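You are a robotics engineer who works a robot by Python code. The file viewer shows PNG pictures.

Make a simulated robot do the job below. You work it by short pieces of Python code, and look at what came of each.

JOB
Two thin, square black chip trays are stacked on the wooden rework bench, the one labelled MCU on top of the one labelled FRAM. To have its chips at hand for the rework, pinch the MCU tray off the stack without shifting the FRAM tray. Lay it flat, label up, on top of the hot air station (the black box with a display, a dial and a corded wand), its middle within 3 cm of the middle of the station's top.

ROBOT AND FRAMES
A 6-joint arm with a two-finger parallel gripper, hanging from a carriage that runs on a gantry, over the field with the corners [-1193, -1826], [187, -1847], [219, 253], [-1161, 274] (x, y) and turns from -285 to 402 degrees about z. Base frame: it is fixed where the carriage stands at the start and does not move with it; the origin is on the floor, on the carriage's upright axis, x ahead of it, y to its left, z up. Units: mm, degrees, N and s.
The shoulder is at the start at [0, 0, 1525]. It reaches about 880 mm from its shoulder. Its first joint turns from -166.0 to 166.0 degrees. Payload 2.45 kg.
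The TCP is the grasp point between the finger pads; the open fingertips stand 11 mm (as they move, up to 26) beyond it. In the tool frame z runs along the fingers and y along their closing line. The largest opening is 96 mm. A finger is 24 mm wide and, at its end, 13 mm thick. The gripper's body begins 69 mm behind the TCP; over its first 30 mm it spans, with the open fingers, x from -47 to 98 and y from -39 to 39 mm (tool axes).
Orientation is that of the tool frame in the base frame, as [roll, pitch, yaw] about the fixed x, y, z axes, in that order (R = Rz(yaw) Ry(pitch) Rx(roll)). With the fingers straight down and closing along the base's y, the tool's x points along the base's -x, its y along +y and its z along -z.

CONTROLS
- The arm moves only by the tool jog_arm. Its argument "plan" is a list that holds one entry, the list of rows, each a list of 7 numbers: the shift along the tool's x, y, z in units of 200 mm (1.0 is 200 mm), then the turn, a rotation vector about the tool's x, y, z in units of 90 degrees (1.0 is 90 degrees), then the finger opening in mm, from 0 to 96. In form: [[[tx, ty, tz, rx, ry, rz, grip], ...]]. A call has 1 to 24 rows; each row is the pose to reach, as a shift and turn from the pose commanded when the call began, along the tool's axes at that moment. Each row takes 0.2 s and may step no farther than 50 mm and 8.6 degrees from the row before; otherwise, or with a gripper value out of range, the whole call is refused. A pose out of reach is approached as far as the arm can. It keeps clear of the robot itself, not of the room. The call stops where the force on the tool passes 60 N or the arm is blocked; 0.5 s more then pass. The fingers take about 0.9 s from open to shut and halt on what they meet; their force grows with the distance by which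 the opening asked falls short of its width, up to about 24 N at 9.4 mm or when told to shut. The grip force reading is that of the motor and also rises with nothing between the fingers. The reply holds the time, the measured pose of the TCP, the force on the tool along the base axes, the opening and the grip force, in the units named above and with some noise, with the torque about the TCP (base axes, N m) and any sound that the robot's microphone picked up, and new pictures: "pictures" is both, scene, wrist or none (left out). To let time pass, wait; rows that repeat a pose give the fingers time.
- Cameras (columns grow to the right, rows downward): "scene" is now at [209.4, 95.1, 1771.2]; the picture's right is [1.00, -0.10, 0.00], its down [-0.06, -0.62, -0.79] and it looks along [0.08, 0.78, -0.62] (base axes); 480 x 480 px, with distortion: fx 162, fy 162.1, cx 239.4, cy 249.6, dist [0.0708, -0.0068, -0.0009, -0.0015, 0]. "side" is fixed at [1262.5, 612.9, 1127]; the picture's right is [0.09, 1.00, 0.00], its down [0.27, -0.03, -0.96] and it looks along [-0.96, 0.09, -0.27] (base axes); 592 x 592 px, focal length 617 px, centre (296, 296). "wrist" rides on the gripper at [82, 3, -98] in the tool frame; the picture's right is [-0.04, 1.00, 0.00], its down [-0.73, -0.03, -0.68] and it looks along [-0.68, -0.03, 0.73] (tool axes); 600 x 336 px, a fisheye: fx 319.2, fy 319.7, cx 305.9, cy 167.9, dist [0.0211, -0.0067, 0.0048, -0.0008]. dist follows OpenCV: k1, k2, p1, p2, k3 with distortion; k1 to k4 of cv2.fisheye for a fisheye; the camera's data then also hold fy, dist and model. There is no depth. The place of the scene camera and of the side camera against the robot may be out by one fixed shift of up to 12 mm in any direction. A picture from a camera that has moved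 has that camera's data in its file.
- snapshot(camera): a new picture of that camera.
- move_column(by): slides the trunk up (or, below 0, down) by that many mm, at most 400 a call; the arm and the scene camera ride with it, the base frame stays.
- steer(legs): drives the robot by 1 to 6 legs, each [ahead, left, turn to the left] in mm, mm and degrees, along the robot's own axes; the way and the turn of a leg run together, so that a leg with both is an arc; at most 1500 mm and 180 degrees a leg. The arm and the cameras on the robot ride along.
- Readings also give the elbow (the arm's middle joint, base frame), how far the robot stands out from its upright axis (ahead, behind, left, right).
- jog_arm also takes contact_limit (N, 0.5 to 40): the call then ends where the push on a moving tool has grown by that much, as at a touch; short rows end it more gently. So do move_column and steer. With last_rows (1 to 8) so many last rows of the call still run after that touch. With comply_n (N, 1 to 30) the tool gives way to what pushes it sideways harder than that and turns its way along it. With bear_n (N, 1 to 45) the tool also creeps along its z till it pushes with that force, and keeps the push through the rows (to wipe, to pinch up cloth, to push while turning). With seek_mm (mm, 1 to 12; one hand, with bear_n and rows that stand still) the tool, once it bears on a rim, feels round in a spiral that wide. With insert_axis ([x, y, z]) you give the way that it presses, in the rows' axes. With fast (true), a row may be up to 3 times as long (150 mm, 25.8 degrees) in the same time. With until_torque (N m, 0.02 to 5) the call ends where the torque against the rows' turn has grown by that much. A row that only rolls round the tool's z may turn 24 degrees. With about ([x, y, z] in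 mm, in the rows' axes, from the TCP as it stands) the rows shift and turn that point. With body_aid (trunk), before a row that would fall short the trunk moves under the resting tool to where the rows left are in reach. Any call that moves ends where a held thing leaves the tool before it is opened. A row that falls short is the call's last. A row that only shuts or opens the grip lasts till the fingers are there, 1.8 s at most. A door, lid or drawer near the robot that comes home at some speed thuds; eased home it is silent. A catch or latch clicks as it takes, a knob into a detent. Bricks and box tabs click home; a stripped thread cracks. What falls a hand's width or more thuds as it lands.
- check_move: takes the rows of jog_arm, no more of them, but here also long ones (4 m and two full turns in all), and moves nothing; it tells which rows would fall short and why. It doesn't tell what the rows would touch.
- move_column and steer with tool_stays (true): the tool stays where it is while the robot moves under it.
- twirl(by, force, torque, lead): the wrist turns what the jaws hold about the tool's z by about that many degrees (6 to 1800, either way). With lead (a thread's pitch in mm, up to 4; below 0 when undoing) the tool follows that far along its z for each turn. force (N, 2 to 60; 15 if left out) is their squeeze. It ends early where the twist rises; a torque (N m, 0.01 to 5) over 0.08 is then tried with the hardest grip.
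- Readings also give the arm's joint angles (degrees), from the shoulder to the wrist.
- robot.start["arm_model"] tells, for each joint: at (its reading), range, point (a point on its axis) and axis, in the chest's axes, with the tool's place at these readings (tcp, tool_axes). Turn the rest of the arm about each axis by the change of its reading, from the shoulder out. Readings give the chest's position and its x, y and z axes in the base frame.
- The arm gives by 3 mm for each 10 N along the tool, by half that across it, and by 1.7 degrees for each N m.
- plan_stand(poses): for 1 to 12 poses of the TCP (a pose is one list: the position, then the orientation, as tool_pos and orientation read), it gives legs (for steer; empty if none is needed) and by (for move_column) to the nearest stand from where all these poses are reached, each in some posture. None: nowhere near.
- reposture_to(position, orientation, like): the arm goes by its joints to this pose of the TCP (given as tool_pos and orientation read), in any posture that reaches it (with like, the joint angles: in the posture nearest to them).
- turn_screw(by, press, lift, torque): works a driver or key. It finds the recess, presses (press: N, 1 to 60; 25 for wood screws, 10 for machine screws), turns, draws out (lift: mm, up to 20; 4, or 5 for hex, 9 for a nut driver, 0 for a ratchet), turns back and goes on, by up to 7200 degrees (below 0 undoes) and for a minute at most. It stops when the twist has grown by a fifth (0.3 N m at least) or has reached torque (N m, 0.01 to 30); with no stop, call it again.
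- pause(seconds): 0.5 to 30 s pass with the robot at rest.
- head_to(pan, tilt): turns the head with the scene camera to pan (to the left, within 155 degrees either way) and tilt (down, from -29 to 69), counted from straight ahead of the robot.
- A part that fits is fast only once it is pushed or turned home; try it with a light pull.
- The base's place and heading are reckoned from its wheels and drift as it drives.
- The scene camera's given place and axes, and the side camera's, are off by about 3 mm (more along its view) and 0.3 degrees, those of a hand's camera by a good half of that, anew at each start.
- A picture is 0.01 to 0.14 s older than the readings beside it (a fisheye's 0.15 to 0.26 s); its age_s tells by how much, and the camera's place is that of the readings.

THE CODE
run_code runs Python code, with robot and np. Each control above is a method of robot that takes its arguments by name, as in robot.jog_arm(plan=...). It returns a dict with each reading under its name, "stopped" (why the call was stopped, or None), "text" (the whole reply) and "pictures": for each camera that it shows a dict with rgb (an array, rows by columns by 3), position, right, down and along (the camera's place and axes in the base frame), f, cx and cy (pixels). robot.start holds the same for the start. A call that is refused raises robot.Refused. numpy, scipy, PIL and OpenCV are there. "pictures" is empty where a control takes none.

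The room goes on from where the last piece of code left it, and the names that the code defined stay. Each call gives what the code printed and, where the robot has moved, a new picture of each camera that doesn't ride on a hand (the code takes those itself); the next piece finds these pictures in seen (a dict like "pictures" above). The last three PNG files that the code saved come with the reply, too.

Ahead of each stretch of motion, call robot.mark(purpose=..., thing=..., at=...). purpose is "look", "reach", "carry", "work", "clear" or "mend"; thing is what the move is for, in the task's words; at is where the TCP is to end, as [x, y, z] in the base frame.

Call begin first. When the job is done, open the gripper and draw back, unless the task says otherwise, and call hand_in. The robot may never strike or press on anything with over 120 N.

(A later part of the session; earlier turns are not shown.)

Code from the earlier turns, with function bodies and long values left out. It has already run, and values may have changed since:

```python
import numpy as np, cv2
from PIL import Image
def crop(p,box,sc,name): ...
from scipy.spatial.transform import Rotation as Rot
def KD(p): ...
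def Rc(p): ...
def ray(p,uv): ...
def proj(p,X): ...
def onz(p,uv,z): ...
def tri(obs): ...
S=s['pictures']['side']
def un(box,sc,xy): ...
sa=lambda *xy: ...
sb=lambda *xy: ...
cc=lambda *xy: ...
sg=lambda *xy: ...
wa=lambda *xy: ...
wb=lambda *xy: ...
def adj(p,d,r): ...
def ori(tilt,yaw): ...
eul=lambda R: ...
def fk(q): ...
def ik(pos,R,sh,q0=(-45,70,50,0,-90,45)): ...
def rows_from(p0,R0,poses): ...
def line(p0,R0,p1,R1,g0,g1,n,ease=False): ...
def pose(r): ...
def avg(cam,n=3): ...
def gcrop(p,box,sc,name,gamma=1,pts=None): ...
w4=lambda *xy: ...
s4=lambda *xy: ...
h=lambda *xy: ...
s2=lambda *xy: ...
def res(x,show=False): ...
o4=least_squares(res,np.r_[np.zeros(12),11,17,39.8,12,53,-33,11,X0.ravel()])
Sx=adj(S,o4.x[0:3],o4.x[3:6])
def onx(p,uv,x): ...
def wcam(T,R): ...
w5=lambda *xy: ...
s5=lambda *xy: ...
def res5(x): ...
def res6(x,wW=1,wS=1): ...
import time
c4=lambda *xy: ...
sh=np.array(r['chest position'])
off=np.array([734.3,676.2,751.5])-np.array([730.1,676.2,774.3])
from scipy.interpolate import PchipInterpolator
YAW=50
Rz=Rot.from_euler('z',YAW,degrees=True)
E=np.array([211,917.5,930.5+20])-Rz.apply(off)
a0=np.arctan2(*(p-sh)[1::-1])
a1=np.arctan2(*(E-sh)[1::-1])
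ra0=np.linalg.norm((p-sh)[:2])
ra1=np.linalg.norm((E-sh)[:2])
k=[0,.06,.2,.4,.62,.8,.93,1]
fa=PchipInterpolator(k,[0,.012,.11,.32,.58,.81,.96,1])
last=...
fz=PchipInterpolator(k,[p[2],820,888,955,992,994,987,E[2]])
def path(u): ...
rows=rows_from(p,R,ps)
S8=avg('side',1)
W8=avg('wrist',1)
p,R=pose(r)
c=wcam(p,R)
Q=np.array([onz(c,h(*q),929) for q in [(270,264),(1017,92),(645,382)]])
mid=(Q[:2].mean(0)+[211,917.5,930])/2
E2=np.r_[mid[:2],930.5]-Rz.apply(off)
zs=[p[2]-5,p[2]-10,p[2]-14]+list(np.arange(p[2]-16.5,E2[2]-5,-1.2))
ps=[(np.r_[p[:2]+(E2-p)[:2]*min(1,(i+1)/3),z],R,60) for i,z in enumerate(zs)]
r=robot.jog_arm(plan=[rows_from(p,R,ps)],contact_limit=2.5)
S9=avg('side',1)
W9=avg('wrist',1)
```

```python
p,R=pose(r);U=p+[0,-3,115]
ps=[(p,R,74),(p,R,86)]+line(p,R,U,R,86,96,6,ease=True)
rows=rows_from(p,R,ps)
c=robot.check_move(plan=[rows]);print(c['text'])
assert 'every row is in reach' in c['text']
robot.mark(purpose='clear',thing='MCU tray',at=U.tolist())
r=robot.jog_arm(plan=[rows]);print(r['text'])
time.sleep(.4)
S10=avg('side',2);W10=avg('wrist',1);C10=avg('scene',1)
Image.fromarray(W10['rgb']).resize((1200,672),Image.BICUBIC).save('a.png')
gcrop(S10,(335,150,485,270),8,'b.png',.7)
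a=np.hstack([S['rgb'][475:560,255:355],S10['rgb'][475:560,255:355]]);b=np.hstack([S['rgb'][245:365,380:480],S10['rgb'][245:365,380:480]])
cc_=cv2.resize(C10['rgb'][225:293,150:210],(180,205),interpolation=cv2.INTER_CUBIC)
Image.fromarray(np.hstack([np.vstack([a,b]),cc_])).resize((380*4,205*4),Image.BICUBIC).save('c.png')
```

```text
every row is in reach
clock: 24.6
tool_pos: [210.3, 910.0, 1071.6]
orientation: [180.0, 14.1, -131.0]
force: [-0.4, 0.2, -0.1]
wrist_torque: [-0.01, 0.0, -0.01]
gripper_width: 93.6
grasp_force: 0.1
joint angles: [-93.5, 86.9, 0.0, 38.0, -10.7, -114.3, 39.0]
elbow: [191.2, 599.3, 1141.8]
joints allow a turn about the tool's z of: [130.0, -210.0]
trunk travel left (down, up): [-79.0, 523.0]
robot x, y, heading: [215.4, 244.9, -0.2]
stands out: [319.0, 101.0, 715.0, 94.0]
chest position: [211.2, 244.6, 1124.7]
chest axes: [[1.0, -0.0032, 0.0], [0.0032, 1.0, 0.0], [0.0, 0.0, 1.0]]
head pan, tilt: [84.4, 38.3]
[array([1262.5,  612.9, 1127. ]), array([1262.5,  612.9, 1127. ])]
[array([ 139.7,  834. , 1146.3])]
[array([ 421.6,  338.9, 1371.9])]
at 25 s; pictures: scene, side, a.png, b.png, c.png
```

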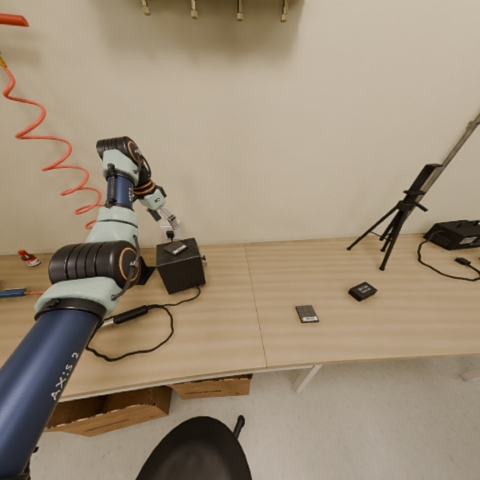

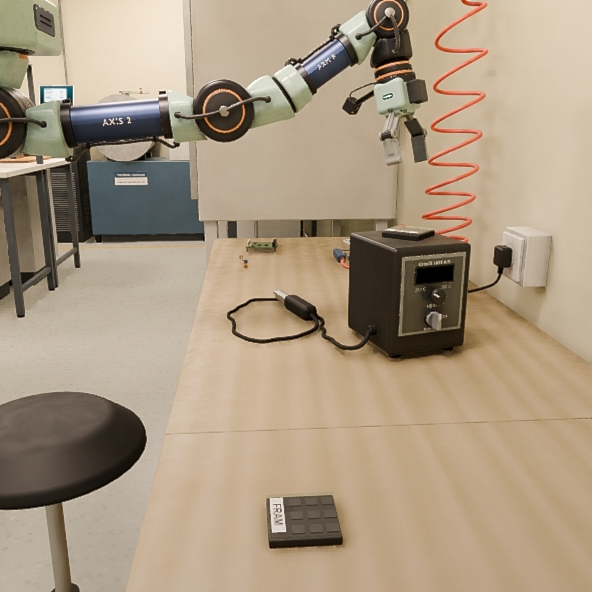

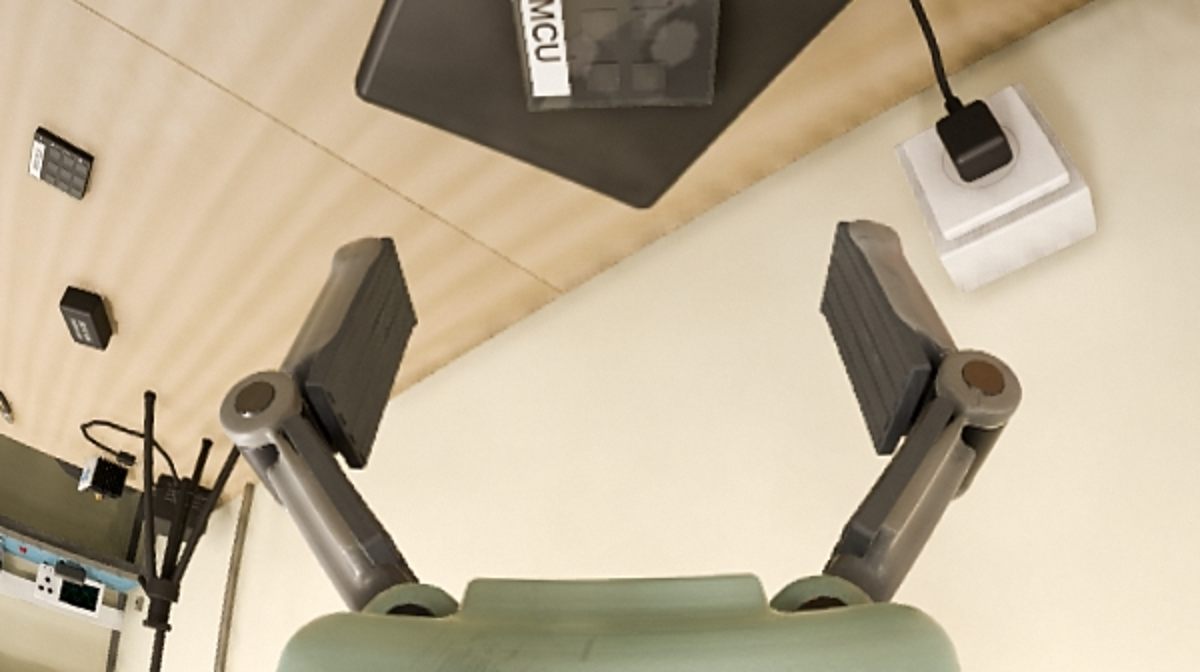

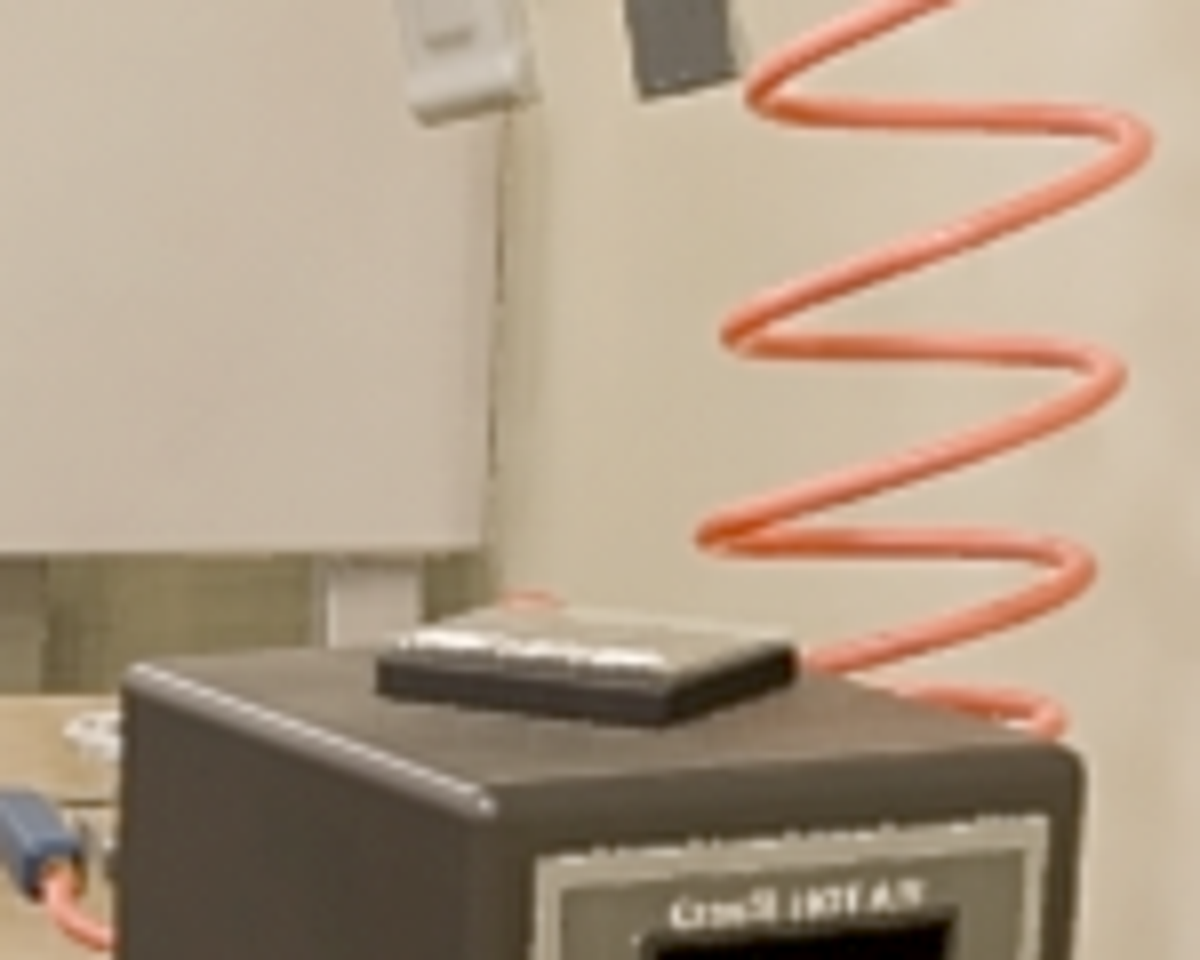

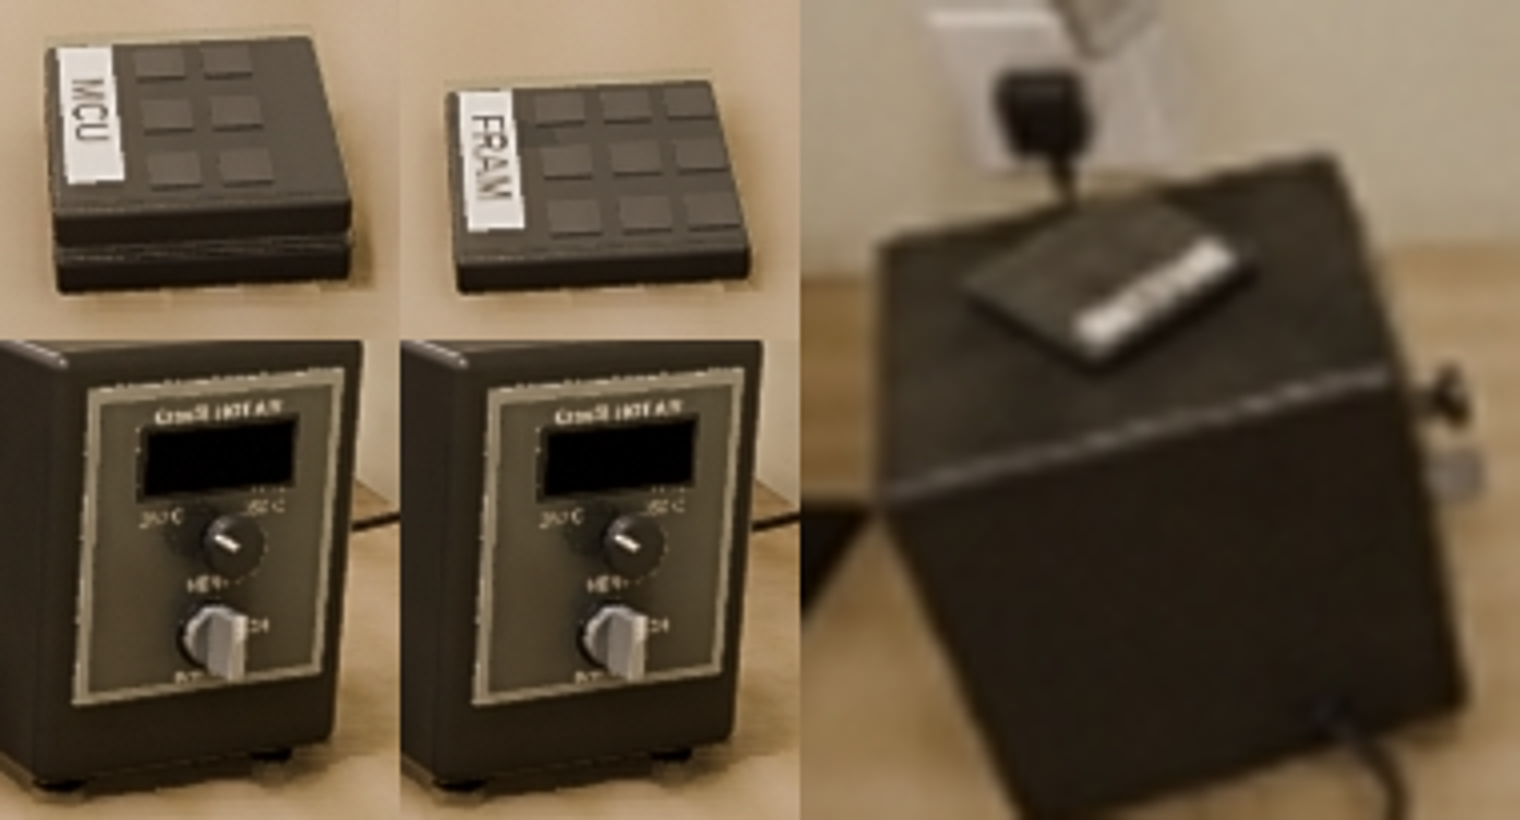

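```python
s10=lambda *xy:un((335,150),8,xy); c10=lambda x,y:un((150,225),12,(x-800,y))
Ca=adj(C10,o4.x[:3],np.zeros(3))
A,e1=tri([(Sx,s10(376,655)),(Ca,c10(1092,362))]);B,e2=tri([(Sx,s10(798,641)),(Ca,c10(1140,185))])
print(A,e1,B,e2,'middle',(A+B)/2,'off',np.linalg.norm(((A+B)/2)[:2]-[210.4,918.1]))
```

```text
[209.44 871.68 941.79] [array([ 0.7, -0.8]), array([0. , 0.4])] [207.57 967.96 944.7 ] [array([ 1.3, -1.7]), array([0. , 0.8])] middle [208.51 919.82 943.25] off 2.5565993900828374
at 25 s; pictures: none, as the robot has not moved
```

Request:
hand_in()

```text
Handed in.
```

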